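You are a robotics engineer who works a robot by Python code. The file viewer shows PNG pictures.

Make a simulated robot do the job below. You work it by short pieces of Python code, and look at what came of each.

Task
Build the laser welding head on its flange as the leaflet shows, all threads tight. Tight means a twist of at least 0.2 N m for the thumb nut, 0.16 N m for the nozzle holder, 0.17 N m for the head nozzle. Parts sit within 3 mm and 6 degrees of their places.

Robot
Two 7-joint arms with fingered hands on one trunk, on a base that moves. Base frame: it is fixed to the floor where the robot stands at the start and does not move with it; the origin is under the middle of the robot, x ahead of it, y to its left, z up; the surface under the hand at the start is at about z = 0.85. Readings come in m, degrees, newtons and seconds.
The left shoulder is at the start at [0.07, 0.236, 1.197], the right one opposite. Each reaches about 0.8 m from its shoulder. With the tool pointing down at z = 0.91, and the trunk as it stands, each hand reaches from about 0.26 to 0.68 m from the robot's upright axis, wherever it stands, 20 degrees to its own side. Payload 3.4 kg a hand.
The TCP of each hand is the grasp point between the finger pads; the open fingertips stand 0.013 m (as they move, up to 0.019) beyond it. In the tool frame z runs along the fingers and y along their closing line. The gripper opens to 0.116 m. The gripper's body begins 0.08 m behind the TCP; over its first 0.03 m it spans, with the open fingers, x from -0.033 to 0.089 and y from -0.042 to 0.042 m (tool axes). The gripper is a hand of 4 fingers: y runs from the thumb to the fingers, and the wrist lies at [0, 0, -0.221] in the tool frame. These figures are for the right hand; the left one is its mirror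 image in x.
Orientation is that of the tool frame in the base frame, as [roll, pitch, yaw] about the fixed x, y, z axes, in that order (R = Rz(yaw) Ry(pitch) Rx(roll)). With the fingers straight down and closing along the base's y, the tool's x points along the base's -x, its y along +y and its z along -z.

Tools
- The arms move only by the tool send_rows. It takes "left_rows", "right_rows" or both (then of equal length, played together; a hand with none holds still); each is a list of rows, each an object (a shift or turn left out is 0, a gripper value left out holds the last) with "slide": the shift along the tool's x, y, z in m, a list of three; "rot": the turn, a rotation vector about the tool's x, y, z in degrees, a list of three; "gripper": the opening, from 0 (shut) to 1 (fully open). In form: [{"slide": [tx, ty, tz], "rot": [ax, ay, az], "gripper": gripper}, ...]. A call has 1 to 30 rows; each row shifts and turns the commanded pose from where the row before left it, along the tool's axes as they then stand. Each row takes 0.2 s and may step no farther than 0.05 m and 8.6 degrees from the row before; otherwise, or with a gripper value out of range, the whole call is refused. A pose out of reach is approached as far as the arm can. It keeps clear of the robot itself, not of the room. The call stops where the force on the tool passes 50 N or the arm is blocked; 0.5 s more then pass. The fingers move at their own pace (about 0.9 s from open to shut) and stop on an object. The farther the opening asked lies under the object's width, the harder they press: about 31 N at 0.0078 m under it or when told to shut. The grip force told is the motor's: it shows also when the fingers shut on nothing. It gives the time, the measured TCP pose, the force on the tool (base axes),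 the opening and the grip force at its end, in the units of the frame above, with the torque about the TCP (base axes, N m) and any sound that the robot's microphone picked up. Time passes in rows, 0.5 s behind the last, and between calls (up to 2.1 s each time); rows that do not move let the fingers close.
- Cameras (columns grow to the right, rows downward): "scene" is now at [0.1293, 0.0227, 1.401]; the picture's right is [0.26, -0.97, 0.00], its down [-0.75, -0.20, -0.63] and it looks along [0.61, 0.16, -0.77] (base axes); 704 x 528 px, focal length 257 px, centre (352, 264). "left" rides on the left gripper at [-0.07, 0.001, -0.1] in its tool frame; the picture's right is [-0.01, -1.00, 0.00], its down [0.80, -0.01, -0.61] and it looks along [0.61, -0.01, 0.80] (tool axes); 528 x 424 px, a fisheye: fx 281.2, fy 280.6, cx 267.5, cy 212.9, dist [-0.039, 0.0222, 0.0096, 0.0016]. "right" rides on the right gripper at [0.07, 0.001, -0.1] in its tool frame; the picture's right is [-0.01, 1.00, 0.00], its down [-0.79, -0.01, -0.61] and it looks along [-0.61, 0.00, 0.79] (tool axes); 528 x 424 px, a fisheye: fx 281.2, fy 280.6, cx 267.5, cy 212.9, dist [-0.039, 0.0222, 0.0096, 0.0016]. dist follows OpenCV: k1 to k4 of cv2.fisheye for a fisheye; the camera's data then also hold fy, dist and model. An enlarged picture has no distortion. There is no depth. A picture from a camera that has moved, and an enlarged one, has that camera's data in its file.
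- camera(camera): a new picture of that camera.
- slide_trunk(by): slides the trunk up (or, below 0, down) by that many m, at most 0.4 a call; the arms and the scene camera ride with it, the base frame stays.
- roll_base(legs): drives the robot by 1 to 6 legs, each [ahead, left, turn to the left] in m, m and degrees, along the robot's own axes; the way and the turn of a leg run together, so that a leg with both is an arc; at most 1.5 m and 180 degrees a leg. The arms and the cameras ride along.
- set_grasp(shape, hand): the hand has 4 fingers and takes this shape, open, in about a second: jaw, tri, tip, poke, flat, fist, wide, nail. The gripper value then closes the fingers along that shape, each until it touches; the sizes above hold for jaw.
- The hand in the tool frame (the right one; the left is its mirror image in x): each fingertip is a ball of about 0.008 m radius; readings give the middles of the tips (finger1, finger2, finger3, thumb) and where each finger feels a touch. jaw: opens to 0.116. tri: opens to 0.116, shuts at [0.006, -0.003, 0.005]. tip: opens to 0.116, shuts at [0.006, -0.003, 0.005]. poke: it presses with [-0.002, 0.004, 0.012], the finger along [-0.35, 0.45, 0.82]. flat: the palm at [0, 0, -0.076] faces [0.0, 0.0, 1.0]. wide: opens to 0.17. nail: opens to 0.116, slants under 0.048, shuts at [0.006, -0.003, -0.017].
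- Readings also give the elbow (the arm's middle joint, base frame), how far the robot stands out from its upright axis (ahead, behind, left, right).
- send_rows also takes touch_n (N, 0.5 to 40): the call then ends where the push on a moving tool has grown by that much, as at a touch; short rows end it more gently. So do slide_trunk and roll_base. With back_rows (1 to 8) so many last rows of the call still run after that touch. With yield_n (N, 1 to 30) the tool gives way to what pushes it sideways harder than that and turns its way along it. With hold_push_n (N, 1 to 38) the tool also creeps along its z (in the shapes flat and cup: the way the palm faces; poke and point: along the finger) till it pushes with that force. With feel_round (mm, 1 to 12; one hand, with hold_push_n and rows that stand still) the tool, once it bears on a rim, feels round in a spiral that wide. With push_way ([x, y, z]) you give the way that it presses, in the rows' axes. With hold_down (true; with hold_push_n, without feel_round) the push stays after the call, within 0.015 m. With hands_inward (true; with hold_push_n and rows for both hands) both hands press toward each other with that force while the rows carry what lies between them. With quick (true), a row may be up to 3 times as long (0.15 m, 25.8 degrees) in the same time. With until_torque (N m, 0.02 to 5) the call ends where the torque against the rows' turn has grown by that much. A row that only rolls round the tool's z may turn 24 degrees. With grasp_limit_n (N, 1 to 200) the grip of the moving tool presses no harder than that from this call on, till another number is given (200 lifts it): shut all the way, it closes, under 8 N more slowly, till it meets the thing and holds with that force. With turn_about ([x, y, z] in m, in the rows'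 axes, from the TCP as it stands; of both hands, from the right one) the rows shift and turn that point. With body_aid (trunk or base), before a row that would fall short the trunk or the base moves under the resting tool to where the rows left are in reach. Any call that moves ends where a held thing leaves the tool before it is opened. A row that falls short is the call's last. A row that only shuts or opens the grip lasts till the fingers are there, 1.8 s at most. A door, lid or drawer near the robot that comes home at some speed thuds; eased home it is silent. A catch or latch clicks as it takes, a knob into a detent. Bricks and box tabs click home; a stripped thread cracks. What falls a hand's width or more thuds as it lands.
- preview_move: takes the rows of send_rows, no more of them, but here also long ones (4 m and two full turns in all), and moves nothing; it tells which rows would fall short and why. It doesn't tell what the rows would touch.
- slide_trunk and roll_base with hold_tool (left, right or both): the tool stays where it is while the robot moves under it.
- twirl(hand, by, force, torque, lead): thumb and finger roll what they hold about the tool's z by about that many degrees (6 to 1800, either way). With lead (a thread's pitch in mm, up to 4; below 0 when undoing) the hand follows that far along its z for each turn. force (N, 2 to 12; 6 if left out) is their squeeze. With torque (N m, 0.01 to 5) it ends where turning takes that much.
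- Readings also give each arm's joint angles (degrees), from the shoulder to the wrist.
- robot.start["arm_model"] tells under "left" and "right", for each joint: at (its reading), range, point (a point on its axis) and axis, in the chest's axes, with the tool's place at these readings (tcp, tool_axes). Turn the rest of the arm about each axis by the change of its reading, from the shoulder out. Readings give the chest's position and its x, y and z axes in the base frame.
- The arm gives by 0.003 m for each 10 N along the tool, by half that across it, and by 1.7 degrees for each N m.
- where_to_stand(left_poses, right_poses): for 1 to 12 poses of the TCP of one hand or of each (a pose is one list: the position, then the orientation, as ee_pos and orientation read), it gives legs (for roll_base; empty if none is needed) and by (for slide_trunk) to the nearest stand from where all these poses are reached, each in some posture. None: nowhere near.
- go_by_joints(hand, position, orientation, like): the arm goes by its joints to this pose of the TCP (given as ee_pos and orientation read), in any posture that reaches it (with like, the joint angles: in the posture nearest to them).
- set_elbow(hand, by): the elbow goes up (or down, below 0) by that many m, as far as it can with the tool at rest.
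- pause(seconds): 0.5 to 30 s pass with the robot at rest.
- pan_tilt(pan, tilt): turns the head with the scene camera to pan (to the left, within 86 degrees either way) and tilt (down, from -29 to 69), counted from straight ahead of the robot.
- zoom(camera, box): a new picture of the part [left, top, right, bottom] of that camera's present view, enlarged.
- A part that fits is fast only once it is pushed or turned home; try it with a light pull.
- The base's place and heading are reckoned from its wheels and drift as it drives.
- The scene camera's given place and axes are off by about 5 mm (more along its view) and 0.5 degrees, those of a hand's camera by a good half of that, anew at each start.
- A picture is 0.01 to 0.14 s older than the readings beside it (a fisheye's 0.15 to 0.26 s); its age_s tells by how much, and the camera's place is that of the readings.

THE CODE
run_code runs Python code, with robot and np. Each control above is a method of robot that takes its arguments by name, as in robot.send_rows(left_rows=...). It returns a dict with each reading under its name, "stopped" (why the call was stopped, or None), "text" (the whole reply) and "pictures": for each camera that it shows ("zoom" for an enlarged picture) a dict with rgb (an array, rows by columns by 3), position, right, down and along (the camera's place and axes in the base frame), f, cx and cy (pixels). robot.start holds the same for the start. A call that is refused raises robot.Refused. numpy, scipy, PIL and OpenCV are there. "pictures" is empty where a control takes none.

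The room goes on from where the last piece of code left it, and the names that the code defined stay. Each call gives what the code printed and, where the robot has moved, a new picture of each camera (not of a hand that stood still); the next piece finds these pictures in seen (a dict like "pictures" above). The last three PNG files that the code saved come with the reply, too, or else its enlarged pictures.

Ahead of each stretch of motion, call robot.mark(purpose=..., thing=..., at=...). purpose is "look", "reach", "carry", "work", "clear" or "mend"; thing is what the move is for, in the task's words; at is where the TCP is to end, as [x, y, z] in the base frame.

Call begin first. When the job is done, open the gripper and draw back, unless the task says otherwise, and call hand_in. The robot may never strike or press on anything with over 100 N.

Request:
begin()

```text
The code runs in /workdir/runs/start0.
time: 0.0
left_ee_pos: [0.3614, 0.4406, 1.1172]
left_orientation: [-179.8, -0.1, 180.0]
left_force: [0.2, 0.0, 0.2]
left_wrist_torque: [0.02, 0.0, 0.0]
left_finger_gap: 0.1158
left_gripper_force: 0.1
left_shape: jaw
left_fingertips: [[-0.0194, 0.0665, 0.0059], [0.0188, 0.0665, 0.005], [0.019, -0.0667, 0.0047], [-0.0193, -0.066, 0.0049]]
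left_joint angles: [-15.6, 89.2, 42.5, 109.5, -81.3, 115.5, -69.0]
left_elbow: [0.0959, 0.5093, 1.2044]
right_ee_pos: [0.4076, 0.0543, 1.1361]
right_orientation: [-179.9, -0.1, 179.9]
right_force: [-0.2, 0.5, -0.5]
right_wrist_torque: [-0.02, 0.0, 0.01]
right_finger_gap: 0.1158
right_gripper_force: 0.0
right_shape: jaw
right_fingertips: [[0.0192, 0.0667, 0.0042], [-0.0187, 0.0666, 0.0044], [-0.0187, -0.0661, 0.0051], [0.0182, -0.0659, 0.0052]]
right_joint angles: [94.1, 1.6, -65.1, 83.2, 91.2, -115.2, -7.2]
right_elbow: [0.3457, -0.2217, 1.231]
trunk travel left (down, up): [-0.704, 0.236]
robot x, y, heading: [0.0002, -0.0011, -0.0]
stands out: [0.457, 0.263, 0.571, 0.298]
chest position: [0.0021, 0.0037, 1.1975]
chest axes: [[1.0, 0.0, -0.0023], [0.0, 1.0, -0.0018], [0.0023, 0.0018, 1.0]]
head pan, tilt: [14.8, 50.6]
at 0 s; pictures: scene, right, left
```

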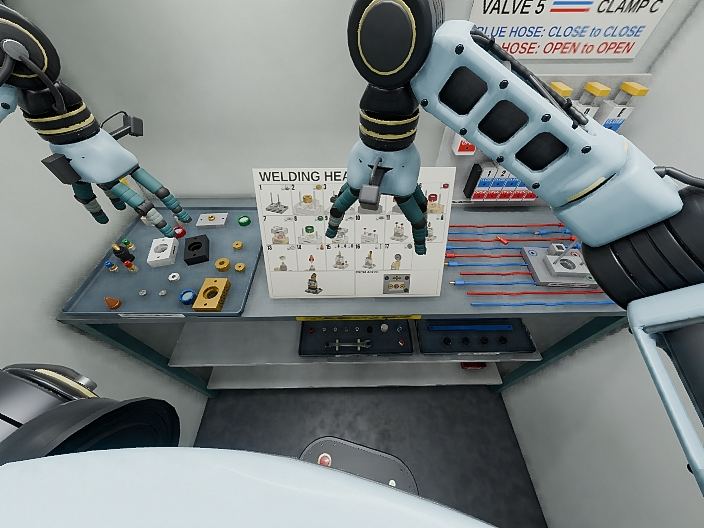

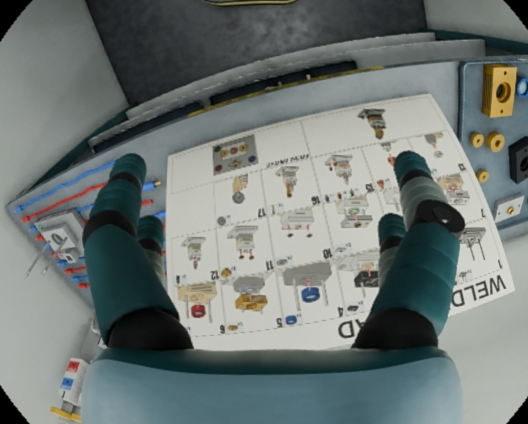

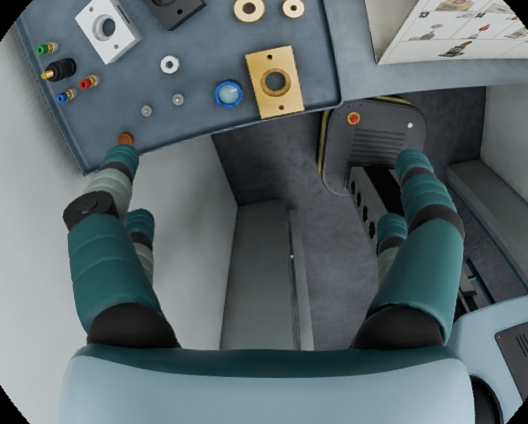

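```python
import numpy as np, cv2
from PIL import Image
print(robot.start.keys())
for k,v in robot.start['pictures'].items():
    print(k,{a:(b if a!='rgb' else b.shape) for a,b in v.items()})
def z(cam,box,name):
    r=robot.zoom(camera=cam,box=box)
    p=r['pictures']['zoom']
    Image.fromarray(p['rgb']).save(name)
    return p
p=z('scene',[250,160,460,305],'a.png'); print(p['rgb'].shape, {a:b for a,b in p.items() if a!='rgb'})
p=z('scene',[55,190,275,330],'b.png')
p=z('scene',[440,190,640,320],'c.png')
print(robot.start['arm_model'])
```

```text
dict_keys(['stopped', 'text', 'time', 'left_ee_pos', 'left_orientation', 'left_force', 'left_wrist_torque', 'left_finger_gap', 'left_gripper_force', 'left_shape', 'left_fingertips', 'left_joint angles', 'left_elbow', 'right_ee_pos', 'right_orientation', 'right_force', 'right_wrist_torque', 'right_finger_gap', 'right_gripper_force', 'right_shape', 'right_fingertips', 'right_joint angles', 'right_elbow', 'trunk travel left (down, up)', 'robot x, y, heading', 'stands out', 'chest position', 'chest axes', 'head pan, tilt', 'pictures', 'arm_model'])
scene {'position': array([0.1293, 0.0227, 1.401 ]), 'right': array([ 0.2556, -0.9668,  0.0012]), 'down': array([-0.7484, -0.1987, -0.6328]), 'along': array([ 0.612 ,  0.1609, -0.7743]), 'f': 256.9, 'cx': 352.0, 'cy': 264.0, 'age_s': 0.025, 'rgb': (528, 704, 3)}
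right {'position': array([0.3388, 0.054 , 1.2366]), 'right': array([9.6e-03, 1.0e+00, 8.0e-04]), 'down': array([ 0.7947, -0.0082,  0.6069]), 'along': array([ 0.6069, -0.0052, -0.7949]), 'f': 281.2, 'cx': 267.5, 'cy': 212.9, 'fy': 280.6, 'dist': array([-0.039 ,  0.0222,  0.0096,  0.0016]), 'model': 'fisheye', 'age_s': 0.231, 'rgb': (424, 528, 3)}
left {'position': array([0.4303, 0.4412, 1.2188]), 'right': array([ 9.6e-03, -1.0e+00,  2.0e-04]), 'down': array([-0.7948, -0.0075,  0.6068]), 'along': array([-0.6068, -0.0059, -0.7949]), 'f': 281.2, 'cx': 267.5, 'cy': 212.9, 'fy': 280.6, 'dist': array([-0.039 ,  0.0222,  0.0096,  0.0016]), 'model': 'fisheye', 'age_s': 0.199, 'rgb': (424, 528, 3)}
(528, 704, 3) {'position': array([0.1293, 0.0227, 1.401 ]), 'right': array([ 0.2556, -0.9668,  0.0012]), 'down': array([-0.7484, -0.1987, -0.6328]), 'along': array([ 0.612 ,  0.1609, -0.7743]), 'f': 861.1, 'cx': 341.9, 'cy': 369.6, 'age_s': 0.025}
{'left': {'at': [-15.6, 89.19, 42.52, 109.49, -81.26, 115.49, -69.0], 'range': [[-66.0, 170.0], [-23.0, 147.0], [-147.0, 147.0], [2.0, 144.0], [-164.0, 164.0], [-115.0, 115.0], [-172.0, 172.0]], 'point': [[0.0672, 0.167, 0.0006], [0.0672, 0.2339, 0.0007], [0.0669, 0.316, -0.0003], [0.0917, 0.5077, 0.0105], [0.1818, 0.5032, 0.0565], [0.3553, 0.436, 0.1458], [0.3555, 0.4362, 0.0908]], 'axis': [[0.0, -1.0, -0.0018], [0.9638, 0.0005, -0.2667], [0.0038, -0.9999, 0.0118], [0.4548, -0.0088, -0.8905], [-0.8408, 0.3253, -0.4327], [0.3592, 0.9332, 0.0035], [-0.0037, -0.0023, 1.0]], 'slides': [False, False, False, False, False, False, False], 'tcp': [0.3561, 0.4365, -0.0756], 'tool_axes': [[-1.0, 0.0009, -0.0037], [0.0009, 1.0, 0.0023], [0.0037, 0.0023, -1.0]]}, 'right': {'at': [94.05, 1.56, -65.09, 83.19, 91.19, -115.24, -7.22], 'range': [[-66.0, 170.0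], [-23.0, 147.0], [-147.0, 147.0], [2.0, 144.0], [-164.0, 164.0], [-115.0, 115.0], [-172.0, 172.0]], 'point': [[0.0672, -0.1714, -0.0001], [0.0672, -0.2383, -0.0002], [0.149, -0.2405, 0.0058], [0.3397, -0.2198, 0.0319], [0.379, -0.1366, 0.0742], [0.4022, 0.0484, 0.1628], [0.4024, 0.0485, 0.1078]], 'axis': [[0.0, -1.0, -0.0018], [0.0729, 0.0018, -0.9973], [0.997, -0.0274, 0.0729], [-0.0776, -0.4227, 0.903], [0.1122, 0.8962, 0.4292], [0.9921, -0.1258, 0.0033], [0.0037, 0.0026, -1.0]], 'slides': [False, False, False, False, False, False, False], 'tcp': [0.403, 0.0489, -0.0586], 'tool_axes': [[-1.0, 0.0001, -0.0037], [0.0001, 1.0, 0.0026], [0.0037, 0.0026, -1.0]]}}
at 0 s; pictures: a.png, b.png, c.png
```

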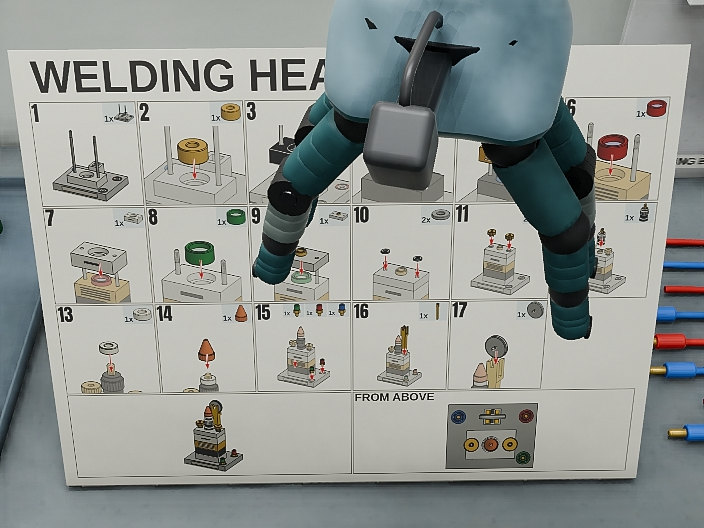

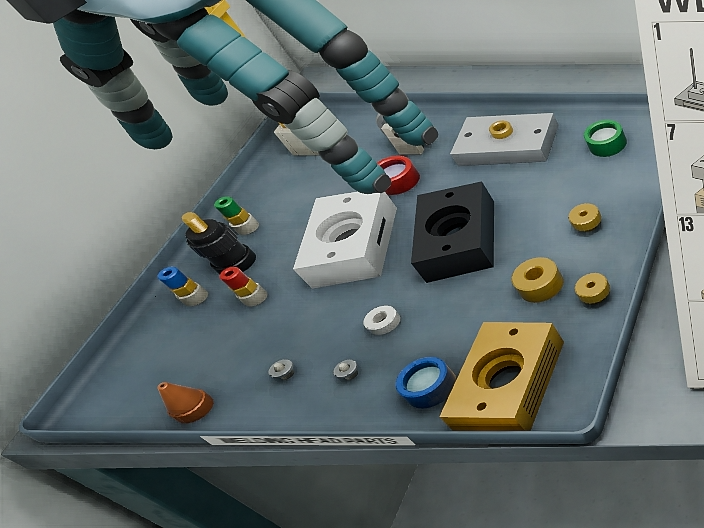

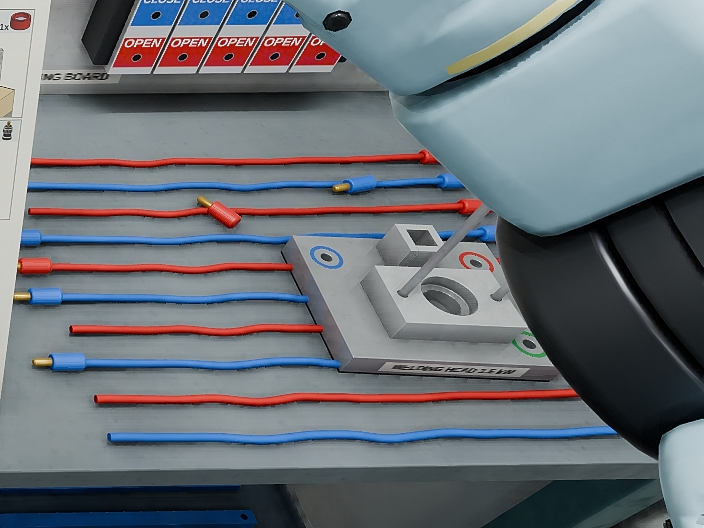

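```python
p=z('scene',[250,178,360,260],'a.png')
p=z('scene',[345,178,455,260],'b.png')
p=z('scene',[295,225,415,305],'c.png')
```

```text
at 0 s; pictures: a.png, b.png, c.png
```

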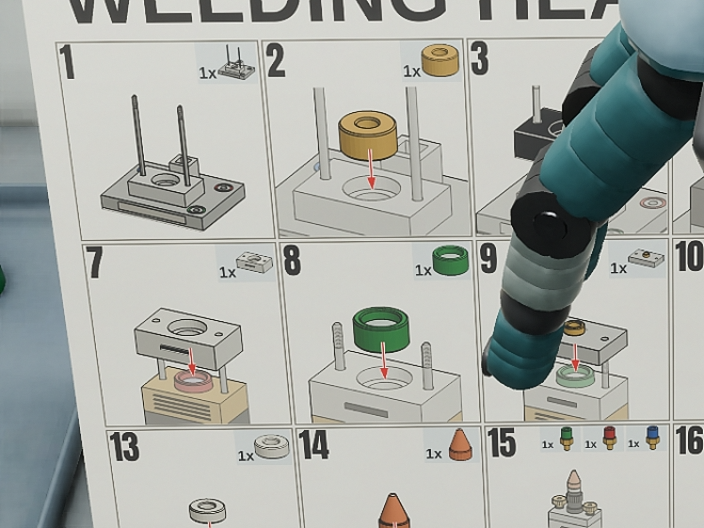

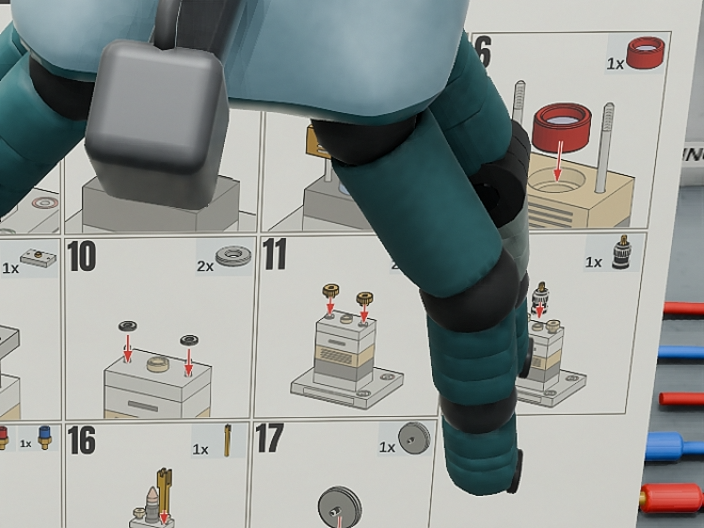

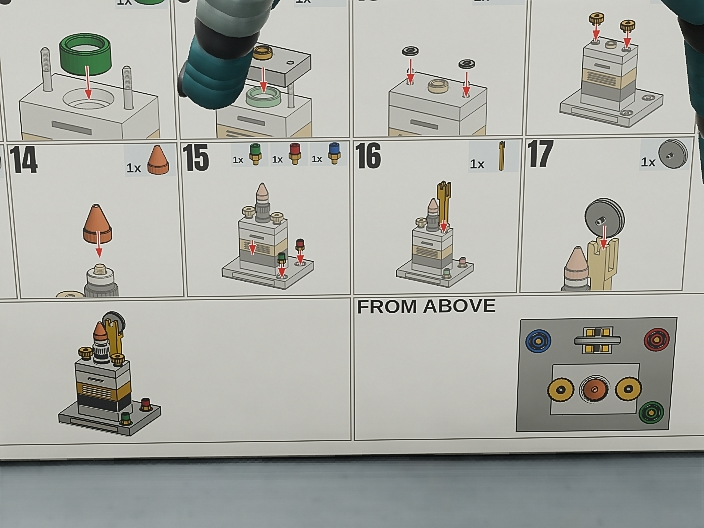

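```python
def zr(cam,box,name,rot=True):
    r=robot.zoom(camera=cam,box=box)
    p=r['pictures']['zoom']
    im=Image.fromarray(p['rgb'])
    if rot: im=im.rotate(180)
    im.save(name)
    return p
p=zr('right',[160,220,300,345],'a.png');print(p['rgb'].shape)
p=zr('right',[270,190,410,330],'b.png')
p=zr('right',[170,125,320,245],'c.png')
```

```text
(528, 528, 3)
at 0 s; pictures: a.png, b.png, c.png
```

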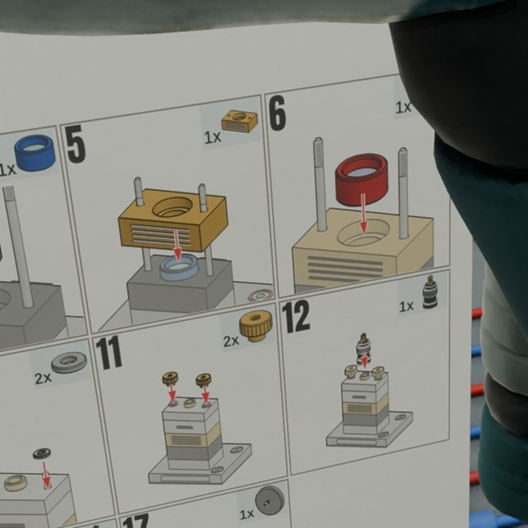

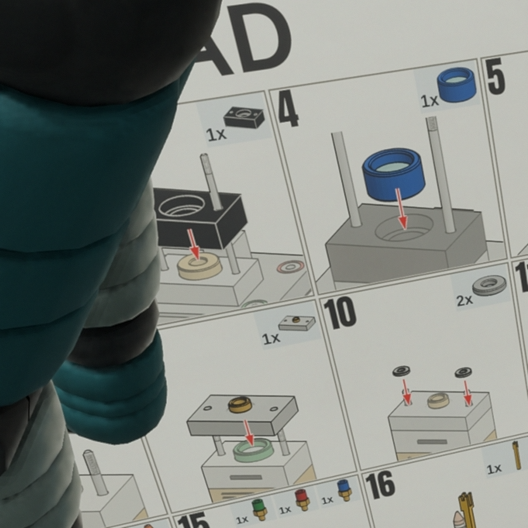

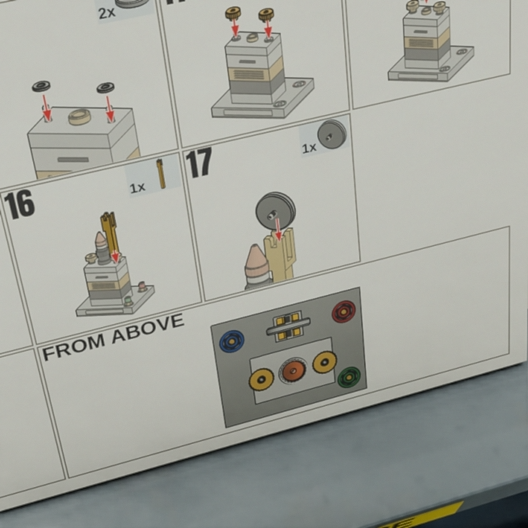

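```python
def ray(p,u,v):
    if p.get('model')=='fisheye':
        K=np.array([[p['f'],0,p['cx']],[0,p['fy'],p['cy']],[0,0,1.]])
        x,y=cv2.fisheye.undistortPoints(np.array([[[u,v]]],float),K,np.array(p['dist'],float))[0,0]
    else:
        x=(u-p['cx'])/p['f']; y=(v-p['cy'])/p.get('fy',p['f'])
    d=p['along']+x*p['right']+y*p['down']
    return np.array(p['position']),d/np.linalg.norm(d)
def onz(p,u,v,zz):
    o,d=ray(p,u,v); return o+d*(zz-o[2])/d[2]
def proj(p,X):
    X=np.atleast_2d(np.array(X,float))-p['position']
    c=np.stack([X@p['right'],X@p['down'],X@p['along']],1)
    if p.get('model')=='fisheye':
        K=np.array([[p['f'],0,p['cx']],[0,p['fy'],p['cy']],[0,0,1.]])
        return cv2.fisheye.projectPoints(c.reshape(-1,1,3),np.zeros(3),np.zeros(3),K,np.array(p['dist'],float))[0].reshape(-1,2)
    return np.stack([p['cx']+p['f']*c[:,0]/c[:,2],p['cy']+p.get('fy',p['f'])*c[:,1]/c[:,2]],1)
def tri(obs):
    A=np.zeros((3,3));b=np.zeros(3)
    rs=[ray(*o) for o in obs]
    for o,d in rs:
        M=np.eye(3)-np.outer(d,d);A+=M;b+=M@o
    X=np.linalg.solve(A,b)
    return X,[round(float(np.linalg.norm(np.cross(X-o,d))),4) for o,d in rs]
np.set_printoptions(precision=4,suppress=True,linewidth=160)
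S0=robot.start['pictures']['scene'];L0=robot.start['pictures']['left'];R0=robot.start['pictures']['right']
for n,(u,v) in dict(gold=(211,294),black=(196,246),white=(162,248),top=(212,218),green=(244,220),nozzle=(112,303),flange=(572,263),tl=(57,320),tr=(243,316),leafl=(270,298),leafr=(441,296),edge=(350,317),back=(350,200)).items():
    print(n,onz(S0,u,v,0.86))
print(tri([(S0,211,293),(L0,274,82)]))
print(tri([(S0,211,293),(L0,274,82),(R0,502,90)]))
p=z('left',[20,0,190,150],'a.png')
p=z('left',[170,0,340,150],'b.png')
p=z('right',[10,180,130,300],'c.png')
```

```text
gold [0.3742 0.4486 0.86  ]
black [0.5063 0.5868 0.86  ]
white [0.4746 0.6759 0.86  ]
top [0.6254 0.6141 0.86  ]
green [0.6429 0.5109 0.86  ]
nozzle [0.2905 0.6645 0.86  ]
flange [ 0.7145 -0.4449  0.86  ]
tl [0.2213 0.7497 0.86  ]
tr [0.3403 0.3408 0.86  ]
leafl [0.4012 0.302  0.86  ]
leafr [ 0.5146 -0.1034  0.86  ]
edge [0.4017 0.0989 0.86  ]
back [0.828  0.2139 0.86  ]
(array([0.3677, 0.4333, 0.881 ]), [0.0007, 0.0007])
(array([0.3685, 0.4332, 0.8769]), [0.0031, 0.0011, 0.0031])
at 0 s; pictures: a.png, b.png, c.png
```

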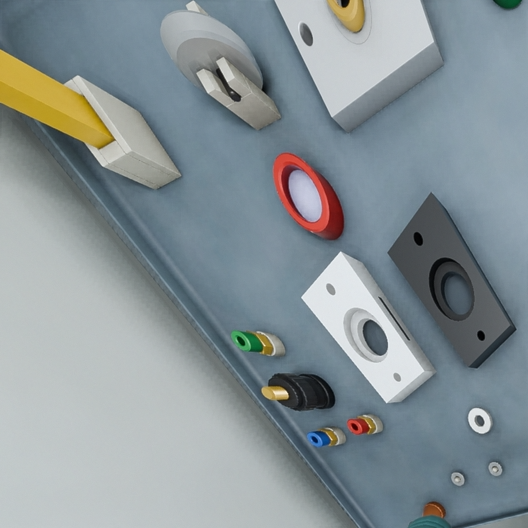

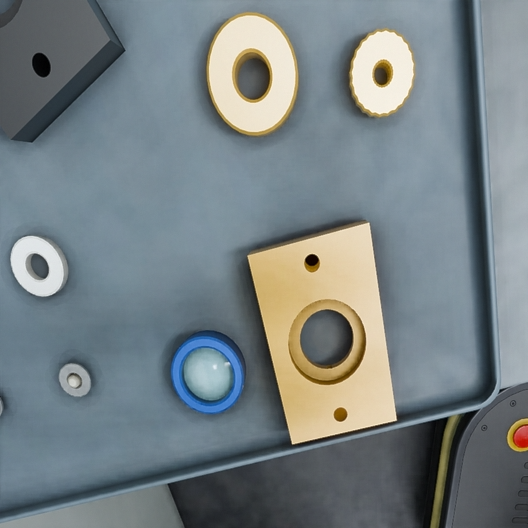

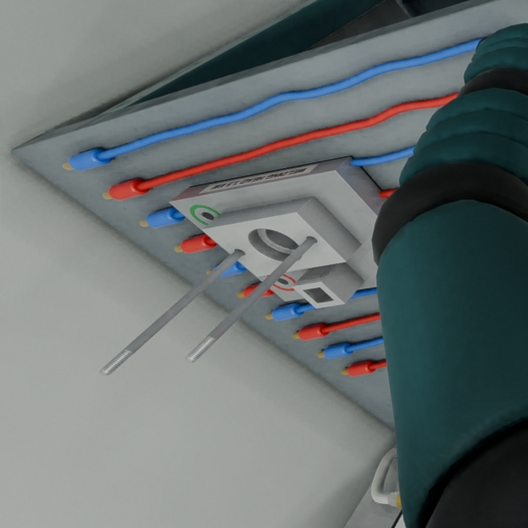

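```python
pS=z('scene',[440,190,640,320],'c.png')
pR=z('right',[10,180,130,300],'b.png')
A,e=tri([(pS,404,293),(pR,312,240)]);print('rodL base',A,e)
B,e=tri([(pS,497,297),(pR,238,253)]);print('rodR base',B,e, np.linalg.norm(A-B))
for nm,a,b in [('front-left top corner',(352,361),(346,168)),('socket',(422,236),(318,295)),('green',(531,343),(206,214))]:
    print(nm,tri([(pS,*a),(pR,*b)]))
for P,uv in ((A,(193,359)),(B,(105,372))):
    o,d=ray(pR,*uv); t=((P-o)[:2]@d[:2])/(d[:2]@d[:2]); print('rod top',o+t*d)
pa=z('scene',[400,0,704,230],'a.png')
```

```text
rodL base [ 0.6703 -0.3766  0.8878] [0.0013, 0.0013]
rodR base [ 0.6816 -0.4399  0.8898] [0.0012, 0.0012] 0.06435238177892862
front-left top corner (array([ 0.6287, -0.3536,  0.8502]), [0.0013, 0.0013])
socket (array([ 0.7242, -0.3949,  0.8972]), [0.002, 0.002])
green (array([ 0.6593, -0.4677,  0.8703]), [0.0025, 0.0025])
rod top [ 0.6704 -0.3765  0.9953]
rod top [ 0.6814 -0.4401  0.9968]
at 0 s; pictures: c.png, b.png, a.png
```

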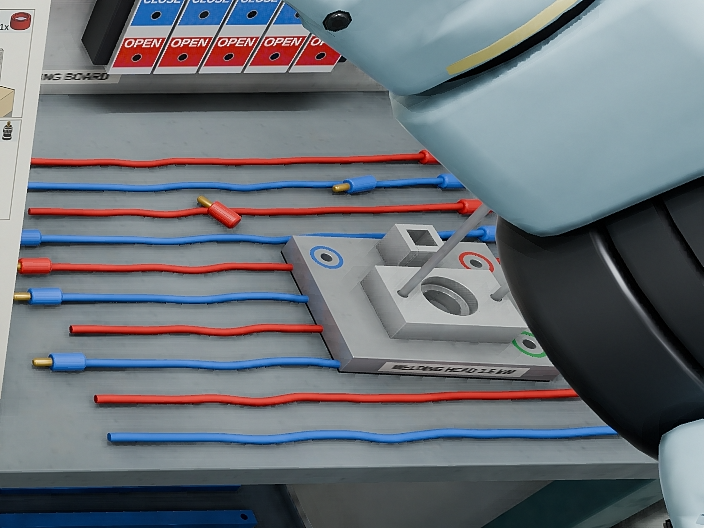

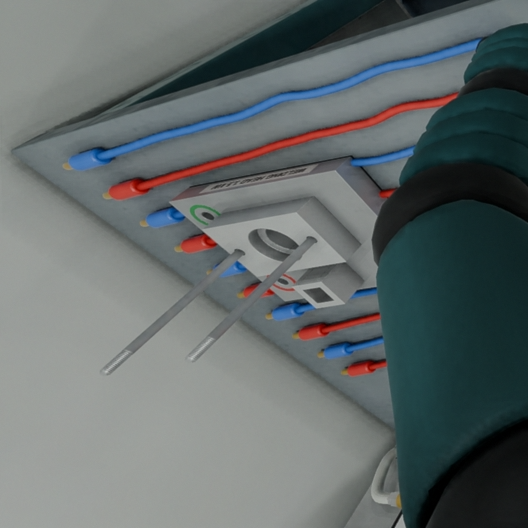

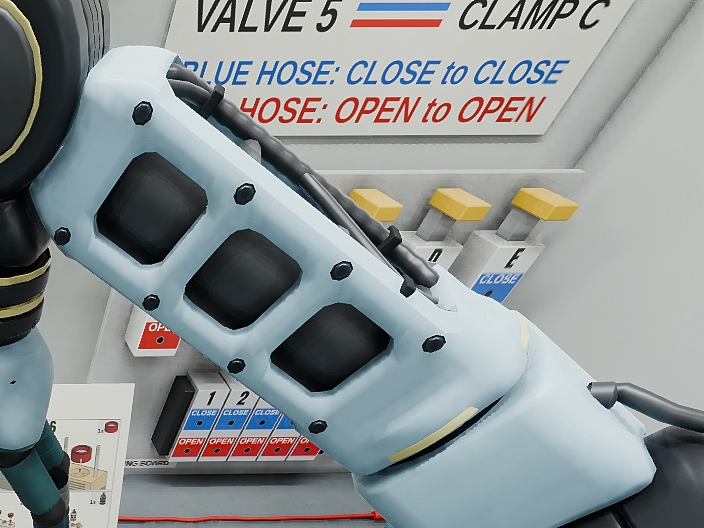

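```python
th=np.radians(15)
def uv(P): return np.array([P[0]*np.cos(th)+P[1]*np.sin(th),-P[0]*np.sin(th)+P[1]*np.cos(th),P[2]])
print('table right front corner',uv(onz(pR,15,150,0.85)))
print('table right back corner',uv(onz(pR,398,428,0.85)))
print('table left front corner',uv(onz(S0,56,320,0.85)))
for n,q in dict(fl=(208,396),fl2=(193,446),fr=(503,395),fr2=(546,516),basefront=(330,436),basefront2=(400,456),basel=(300,456),baser=(418,494)).items():
    print(n,uv(onz(S0,*q,0.0)), onz(S0,*q,0.25))
for n,q in dict(wallfloor=(212,137),wallfloor2=(238,204),cab=(290,200),cab2=(312,345),base=(322,120),base2=(410,100)).items():
    print(n,uv(onz(L0,*q,0.0)),onz(L0,*q,0.25))
Image.fromarray(L0['rgb']).resize((1056,848),Image.LANCZOS).save('a.png')
p1=z('left',[200,80,480,360],'b.png')
p2=z('scene',[180,380,560,528],'c.png')
```

```text
table right front corner [ 0.4322 -0.734   0.85  ]
table right back corner [ 0.8422 -0.7292  0.85  ]
table left front corner [0.4129 0.6818 0.85  ]
fl [0.4323 0.6997 0.    ] [0.2174 0.6512 0.25  ]
fl2 [0.2296 0.6953 0.    ] [0.0574 0.6046 0.25  ]
fr [ 0.4323 -0.7654  0.    ] [ 0.5289 -0.5114  0.25  ]
fr2 [ 0.0008 -0.7717  0.    ] [ 0.1878 -0.6081  0.25  ]
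basefront [0.2648 0.0865 0.    ] [0.2148 0.129  0.25  ]
basefront2 [ 0.1908 -0.2233  0.    ] [ 0.222  -0.1326  0.25  ]
basel [0.1923 0.2139 0.    ] [0.1302 0.2147 0.25  ]
baser [ 0.0667 -0.2815  0.    ] [ 0.1359 -0.2052  0.25  ]
wallfloor [0.1275 0.6867 0.    ] [0.0449 0.644  0.25  ]
wallfloor2 [-0.2737  0.6846  0.    ] [-0.2627  0.5598  0.25  ]
cab [-0.3177  0.4103  0.    ] [-0.24    0.3402  0.25  ]
cab2 [-2.0864  0.5317  0.    ] [-1.623   0.0695  0.25  ]
base [0.0832 0.1735 0.    ] [0.1165 0.2408 0.25  ]
base2 [ 0.1137 -0.2761  0.    ] [ 0.2324 -0.0981  0.25  ]
at 0 s; pictures: a.png, b.png, c.png
```

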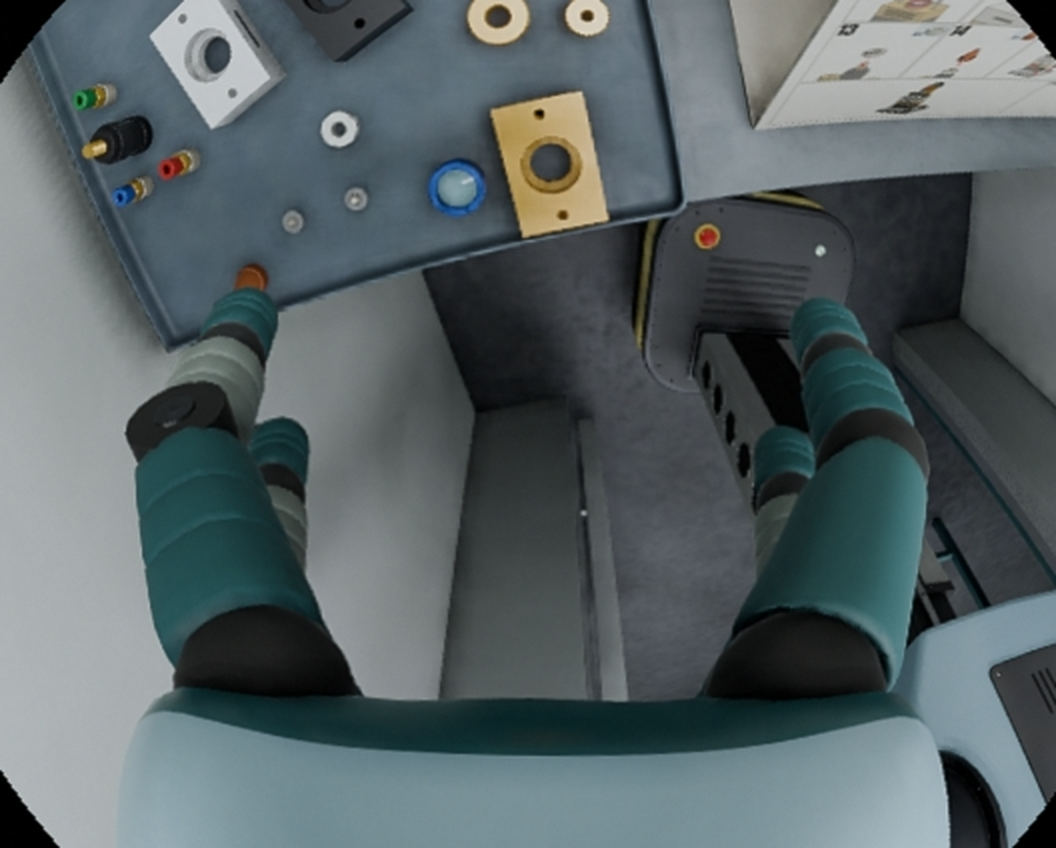

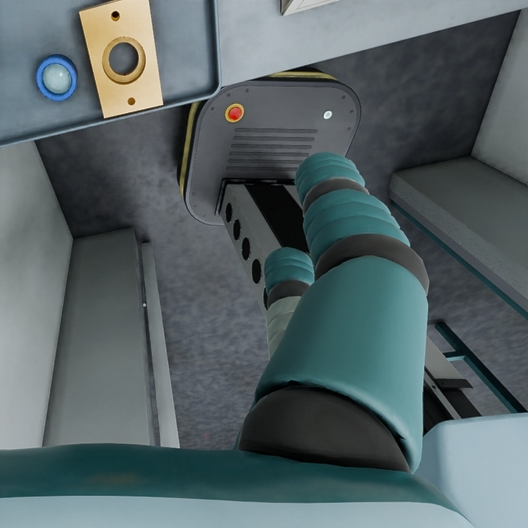

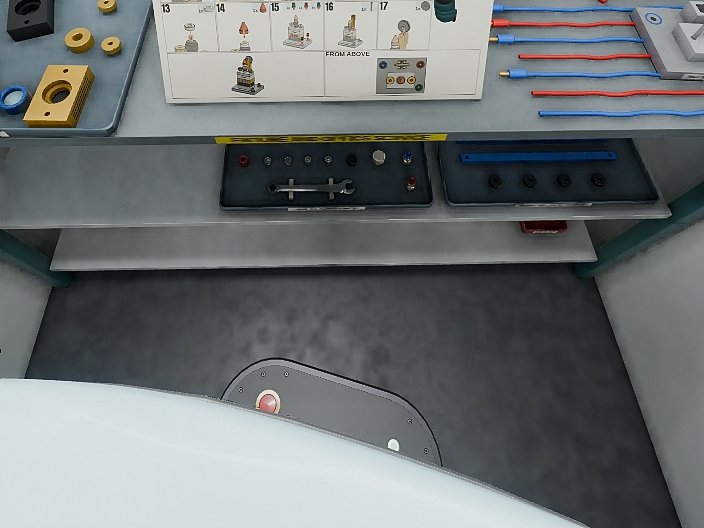

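```python
q1=z('scene',[190,232,270,292],'a.png')
q2=z('scene',[95,222,195,297],'b.png')
q3=z('left',[0,0,110,110],'c.png')
```

```text
at 0 s; pictures: a.png, b.png, c.png
```

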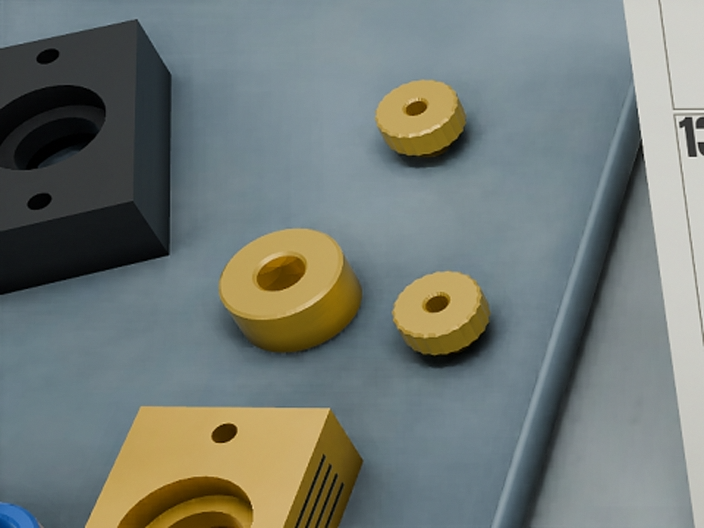

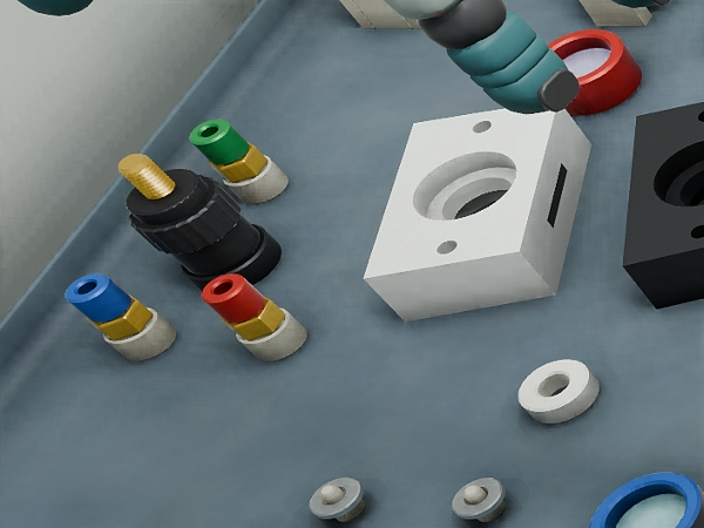

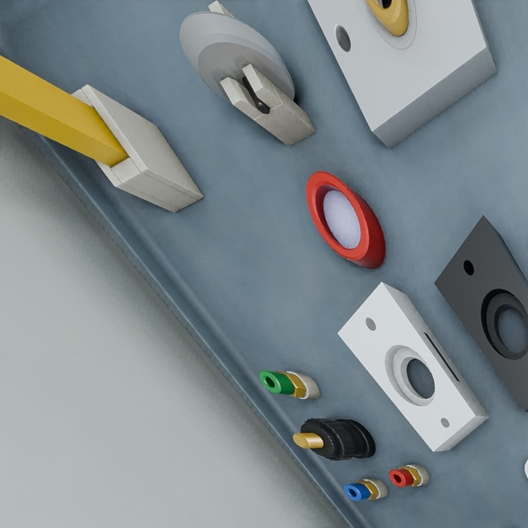

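```python
qa=z('left',[20,0,190,150],'x.png'); qb=z('left',[170,0,340,150],'x.png'); qs=z('scene',[55,190,275,330],'x.png')
M={}
for n,obs in dict(
 ring=[(q1,282,272),(qb,252,73)],
 nut1=[(q1,437,302),(qb,382,73)],
 gold_h1=[(q1,224,433),(qb,312,263)],
 gold_h2=[(qs,481.5,406),(qb,340.5,414.5)],
 gold_c1=[(q1,141,406),(qb,247,255)],
 gold_c2=[(q1,330,408),(qb,369,222)],
 black_h1=[(q1,48,56),(q3,469,268)],
 black_h2=[(q1,39,201),(qb,41,64)],
 black_ct=[(q1,135,202),(qb,95,1)],
 black_cb=[(q1,168,255),(qb,125,50)],
 white_h1=[(q2,482,127),(q3,371,324)],
 white_h2=[(q2,447,247),(q3,444.5,422.5)],
 white_ct=[(q2,364,277),(q3,433,451)],
 ceramic=[(q2,554,384),(qb,37,266)],
 washerR=[(q2,475,494),(qb,74,380)],
 blue=[(qs,422,379),(qb,207,375)],
 holder_top=[(q2,134,165),(q3,298,439)],
 fg=[(q2,211,131),(q3,268,378)],
 fr=[(q2,224,287),(q3,396,476)],
 fb=[(q2,87,288),(q3,352,491)],
 red=[(qs,396,169),(q3,338,216)],
 top_h=[(qs,469,134),(q3,343,38)],
 ).items():
    X,e=tri(obs);M[n]=X;print(n,X,uv(X),e)
def rect(p,c,half,zz,res=0.0002,yaw=0):
    n=int(2*half/res); g=(np.arange(n)-n/2+.5)*res
    a,b=np.meshgrid(-g,-g)  # a: left , b: ahead
    cy,sy=np.cos(np.radians(yaw)),np.sin(np.radians(yaw))
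    P=np.stack([c[0]+b*cy-a*sy,c[1]+b*sy+a*cy,np.full_like(a,zz)],-1).reshape(-1,3)
    q=proj(p,P).reshape(n,n,2).astype(np.float32)
    return cv2.remap(p['rgb'],q[...,0]-0.5,q[...,1]-0.5,cv2.INTER_CUBIC)
def circ(c,r,n=60):
    t=np.linspace(0,2*np.pi,n); return np.stack([c[0]+r*np.cos(t),c[1]+r*np.sin(t),np.full(n,c[2])],1)
def draw(p,polys,name,scale=1,col=(255,0,255)):
    im=p['rgb'].copy()
    if scale!=1: im=cv2.resize(im,None,fx=scale,fy=scale,interpolation=cv2.INTER_CUBIC)
    for P in polys:
        q=(proj(p,P)*scale-0.5)
        cv2.polylines(im,[np.round(q*16).astype(np.int32)],False,col,1,cv2.LINE_AA,4)
    Image.fromarray(im).save(name)
c=onz(q1,282,272,M['ring'][2])
draw(q1,[circ(c,0.017),circ(c-[0,0,0.018],0.018)],'a.png')
pz=z('scene',[515,225,600,290],'b.png')
```

```text
ring [0.4599 0.4631 0.8775] [0.5641 0.3283 0.8775] [0.0015, 0.0015]
nut1 [0.4609 0.4125 0.8776] [0.552  0.2792 0.8776] [0.0008, 0.0008]
gold_h1 [0.3988 0.4389 0.8857] [0.4988 0.3208 0.8857] [0.0012, 0.0012]
gold_h2 [0.3356 0.4238 0.8852] [0.4338 0.3225 0.8852] [0.001, 0.001]
gold_c1 [0.4013 0.4671 0.8853] [0.5085 0.3473 0.8853] [0.0014, 0.0014]
gold_c2 [0.4138 0.4151 0.886 ] [0.5071 0.2939 0.886 ] [0.001, 0.001]
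black_h1 [0.5135 0.576  0.8882] [0.6451 0.4235 0.8882] [0.0022, 0.0022]
black_h2 [0.4605 0.5418 0.8863] [0.585  0.4042 0.8863] [0.0021, 0.0021]
black_ct [0.4766 0.5223 0.8758] [0.5956 0.3811 0.8758] [0.0047, 0.0047]
black_cb [0.4674 0.5147 0.8612] [0.5847 0.3762 0.8612] [0.0019, 0.0019]
white_h1 [0.487  0.6604 0.885 ] [0.6413 0.5119 0.885 ] [0.003, 0.003]
white_h2 [0.4305 0.6307 0.8836] [0.579  0.4978 0.8836] [0.0024, 0.0024]
white_ct [0.4102 0.6499 0.8833] [0.5644 0.5216 0.8833] [0.0026, 0.0026]
ceramic [0.3942 0.5657 0.867 ] [0.5271 0.4444 0.867 ] [0.002, 0.002]
washerR [0.3456 0.5583 0.8684] [0.4783 0.4498 0.8684] [0.002, 0.002]
blue [0.3498 0.4903 0.8726] [0.4648 0.3831 0.8726] [0.0016, 0.0016]
holder_top [0.4189 0.74   0.9095] [0.5961 0.6064 0.9095] [0.0027, 0.0027]
fg [0.4568 0.7607 0.8849] [0.6381 0.6165 0.8849] [0.0037, 0.0037]
fr [0.3908 0.6908 0.8868] [0.5563 0.5661 0.8868] [0.003, 0.003]
fb [0.378  0.7406 0.8853] [0.5568 0.6175 0.8853] [0.0031, 0.0031]
red [0.539  0.6597 0.8747] [0.6914 0.4977 0.8747] [0.0012, 0.0012]
top_h [0.5935 0.6165 0.8818] [0.7329 0.4419 0.8818] [0.0019, 0.0019]
at 0 s; pictures: x.png, a.png, b.png
```

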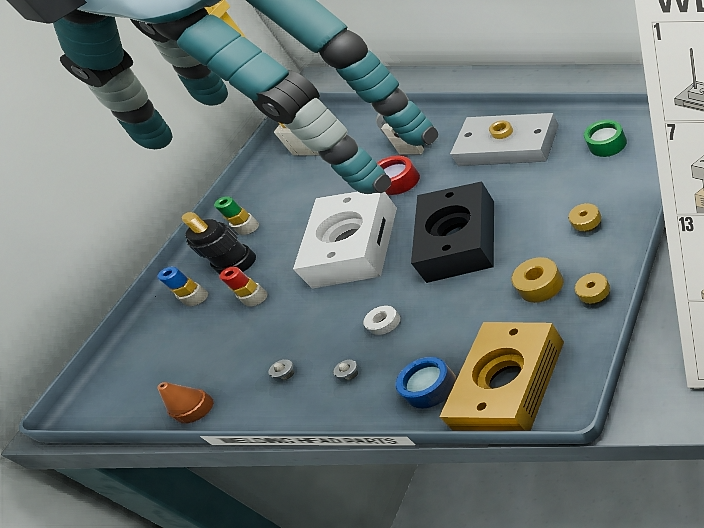

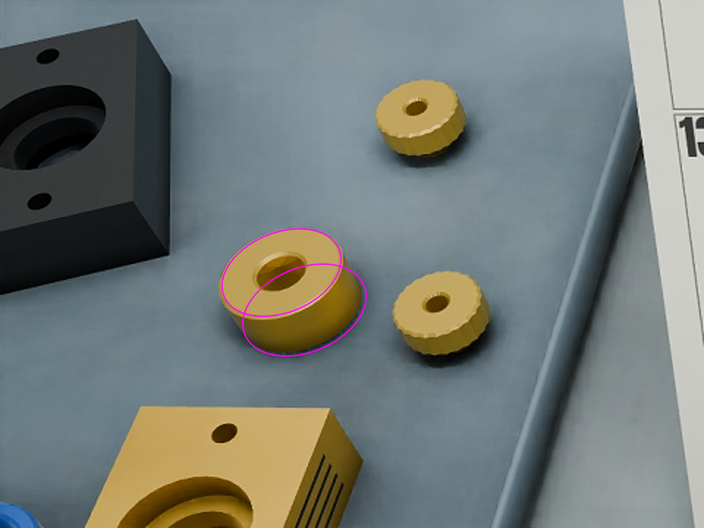

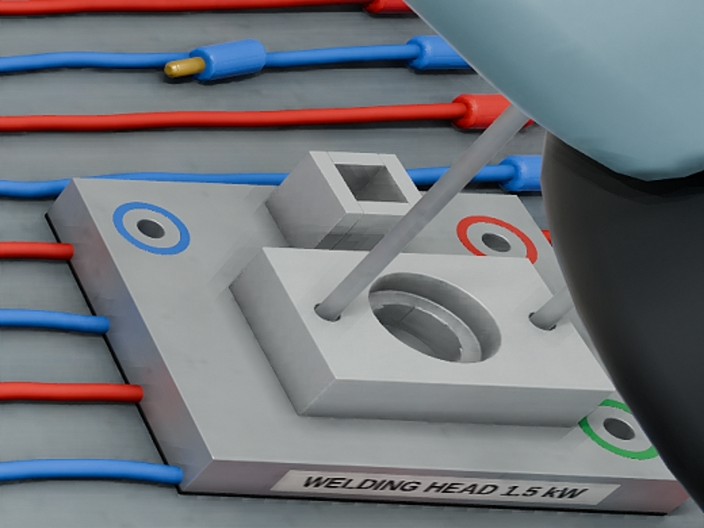

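```python
robot.mark(purpose='reach',thing='brass ring (step 2)',at=[0.46,0.463,0.875])
r=robot.set_grasp(shape='tip',hand='left')
print(r['text'])
p=z('scene',[20,100,220,250],'a.png')
```

```text
time: 0.9
left_ee_pos: [0.361, 0.4403, 1.1173]
left_orientation: [-179.8, -0.1, 180.0]
left_force: [1.0, -0.4, -0.2]
left_wrist_torque: [0.01, 0.03, -0.01]
left_finger_gap: 0.1158
left_gripper_force: 0.0
left_shape: tip
left_fingertips: [[-0.0194, 0.0665, 0.0059], [0.0188, 0.0665, 0.005], [0.019, -0.0667, 0.0047], [-0.0193, -0.066, 0.0049]]
left_joint angles: [-15.6, 89.2, 42.5, 109.5, -81.2, 115.6, -68.9]
left_elbow: [0.0952, 0.5102, 1.2066]
right_ee_pos: [0.4079, 0.054, 1.1362]
right_orientation: [-179.9, -0.1, 179.9]
right_force: [-0.5, -0.1, 0.4]
right_wrist_torque: [0.01, -0.02, -0.01]
right_finger_gap: 0.1158
right_gripper_force: 0.0
right_shape: jaw
right_fingertips: [[0.0192, 0.0667, 0.0042], [-0.0187, 0.0666, 0.0044], [-0.0187, -0.0661, 0.0051], [0.0182, -0.0659, 0.0052]]
right_joint angles: [94.1, 1.6, -65.1, 83.1, 91.2, -115.3, -7.3]
right_elbow: [0.3457, -0.2217, 1.231]
trunk travel left (down, up): [-0.704, 0.236]
robot x, y, heading: [0.0002, -0.0011, -0.0]
stands out: [0.457, 0.263, 0.571, 0.298]
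chest position: [0.0021, 0.0037, 1.1975]
chest axes: [[1.0, 0.0, -0.0024], [0.0, 1.0, -0.0018], [0.0024, 0.0018, 1.0]]
head pan, tilt: [14.8, 50.6]
at 1 s; pictures: scene, a.png
```

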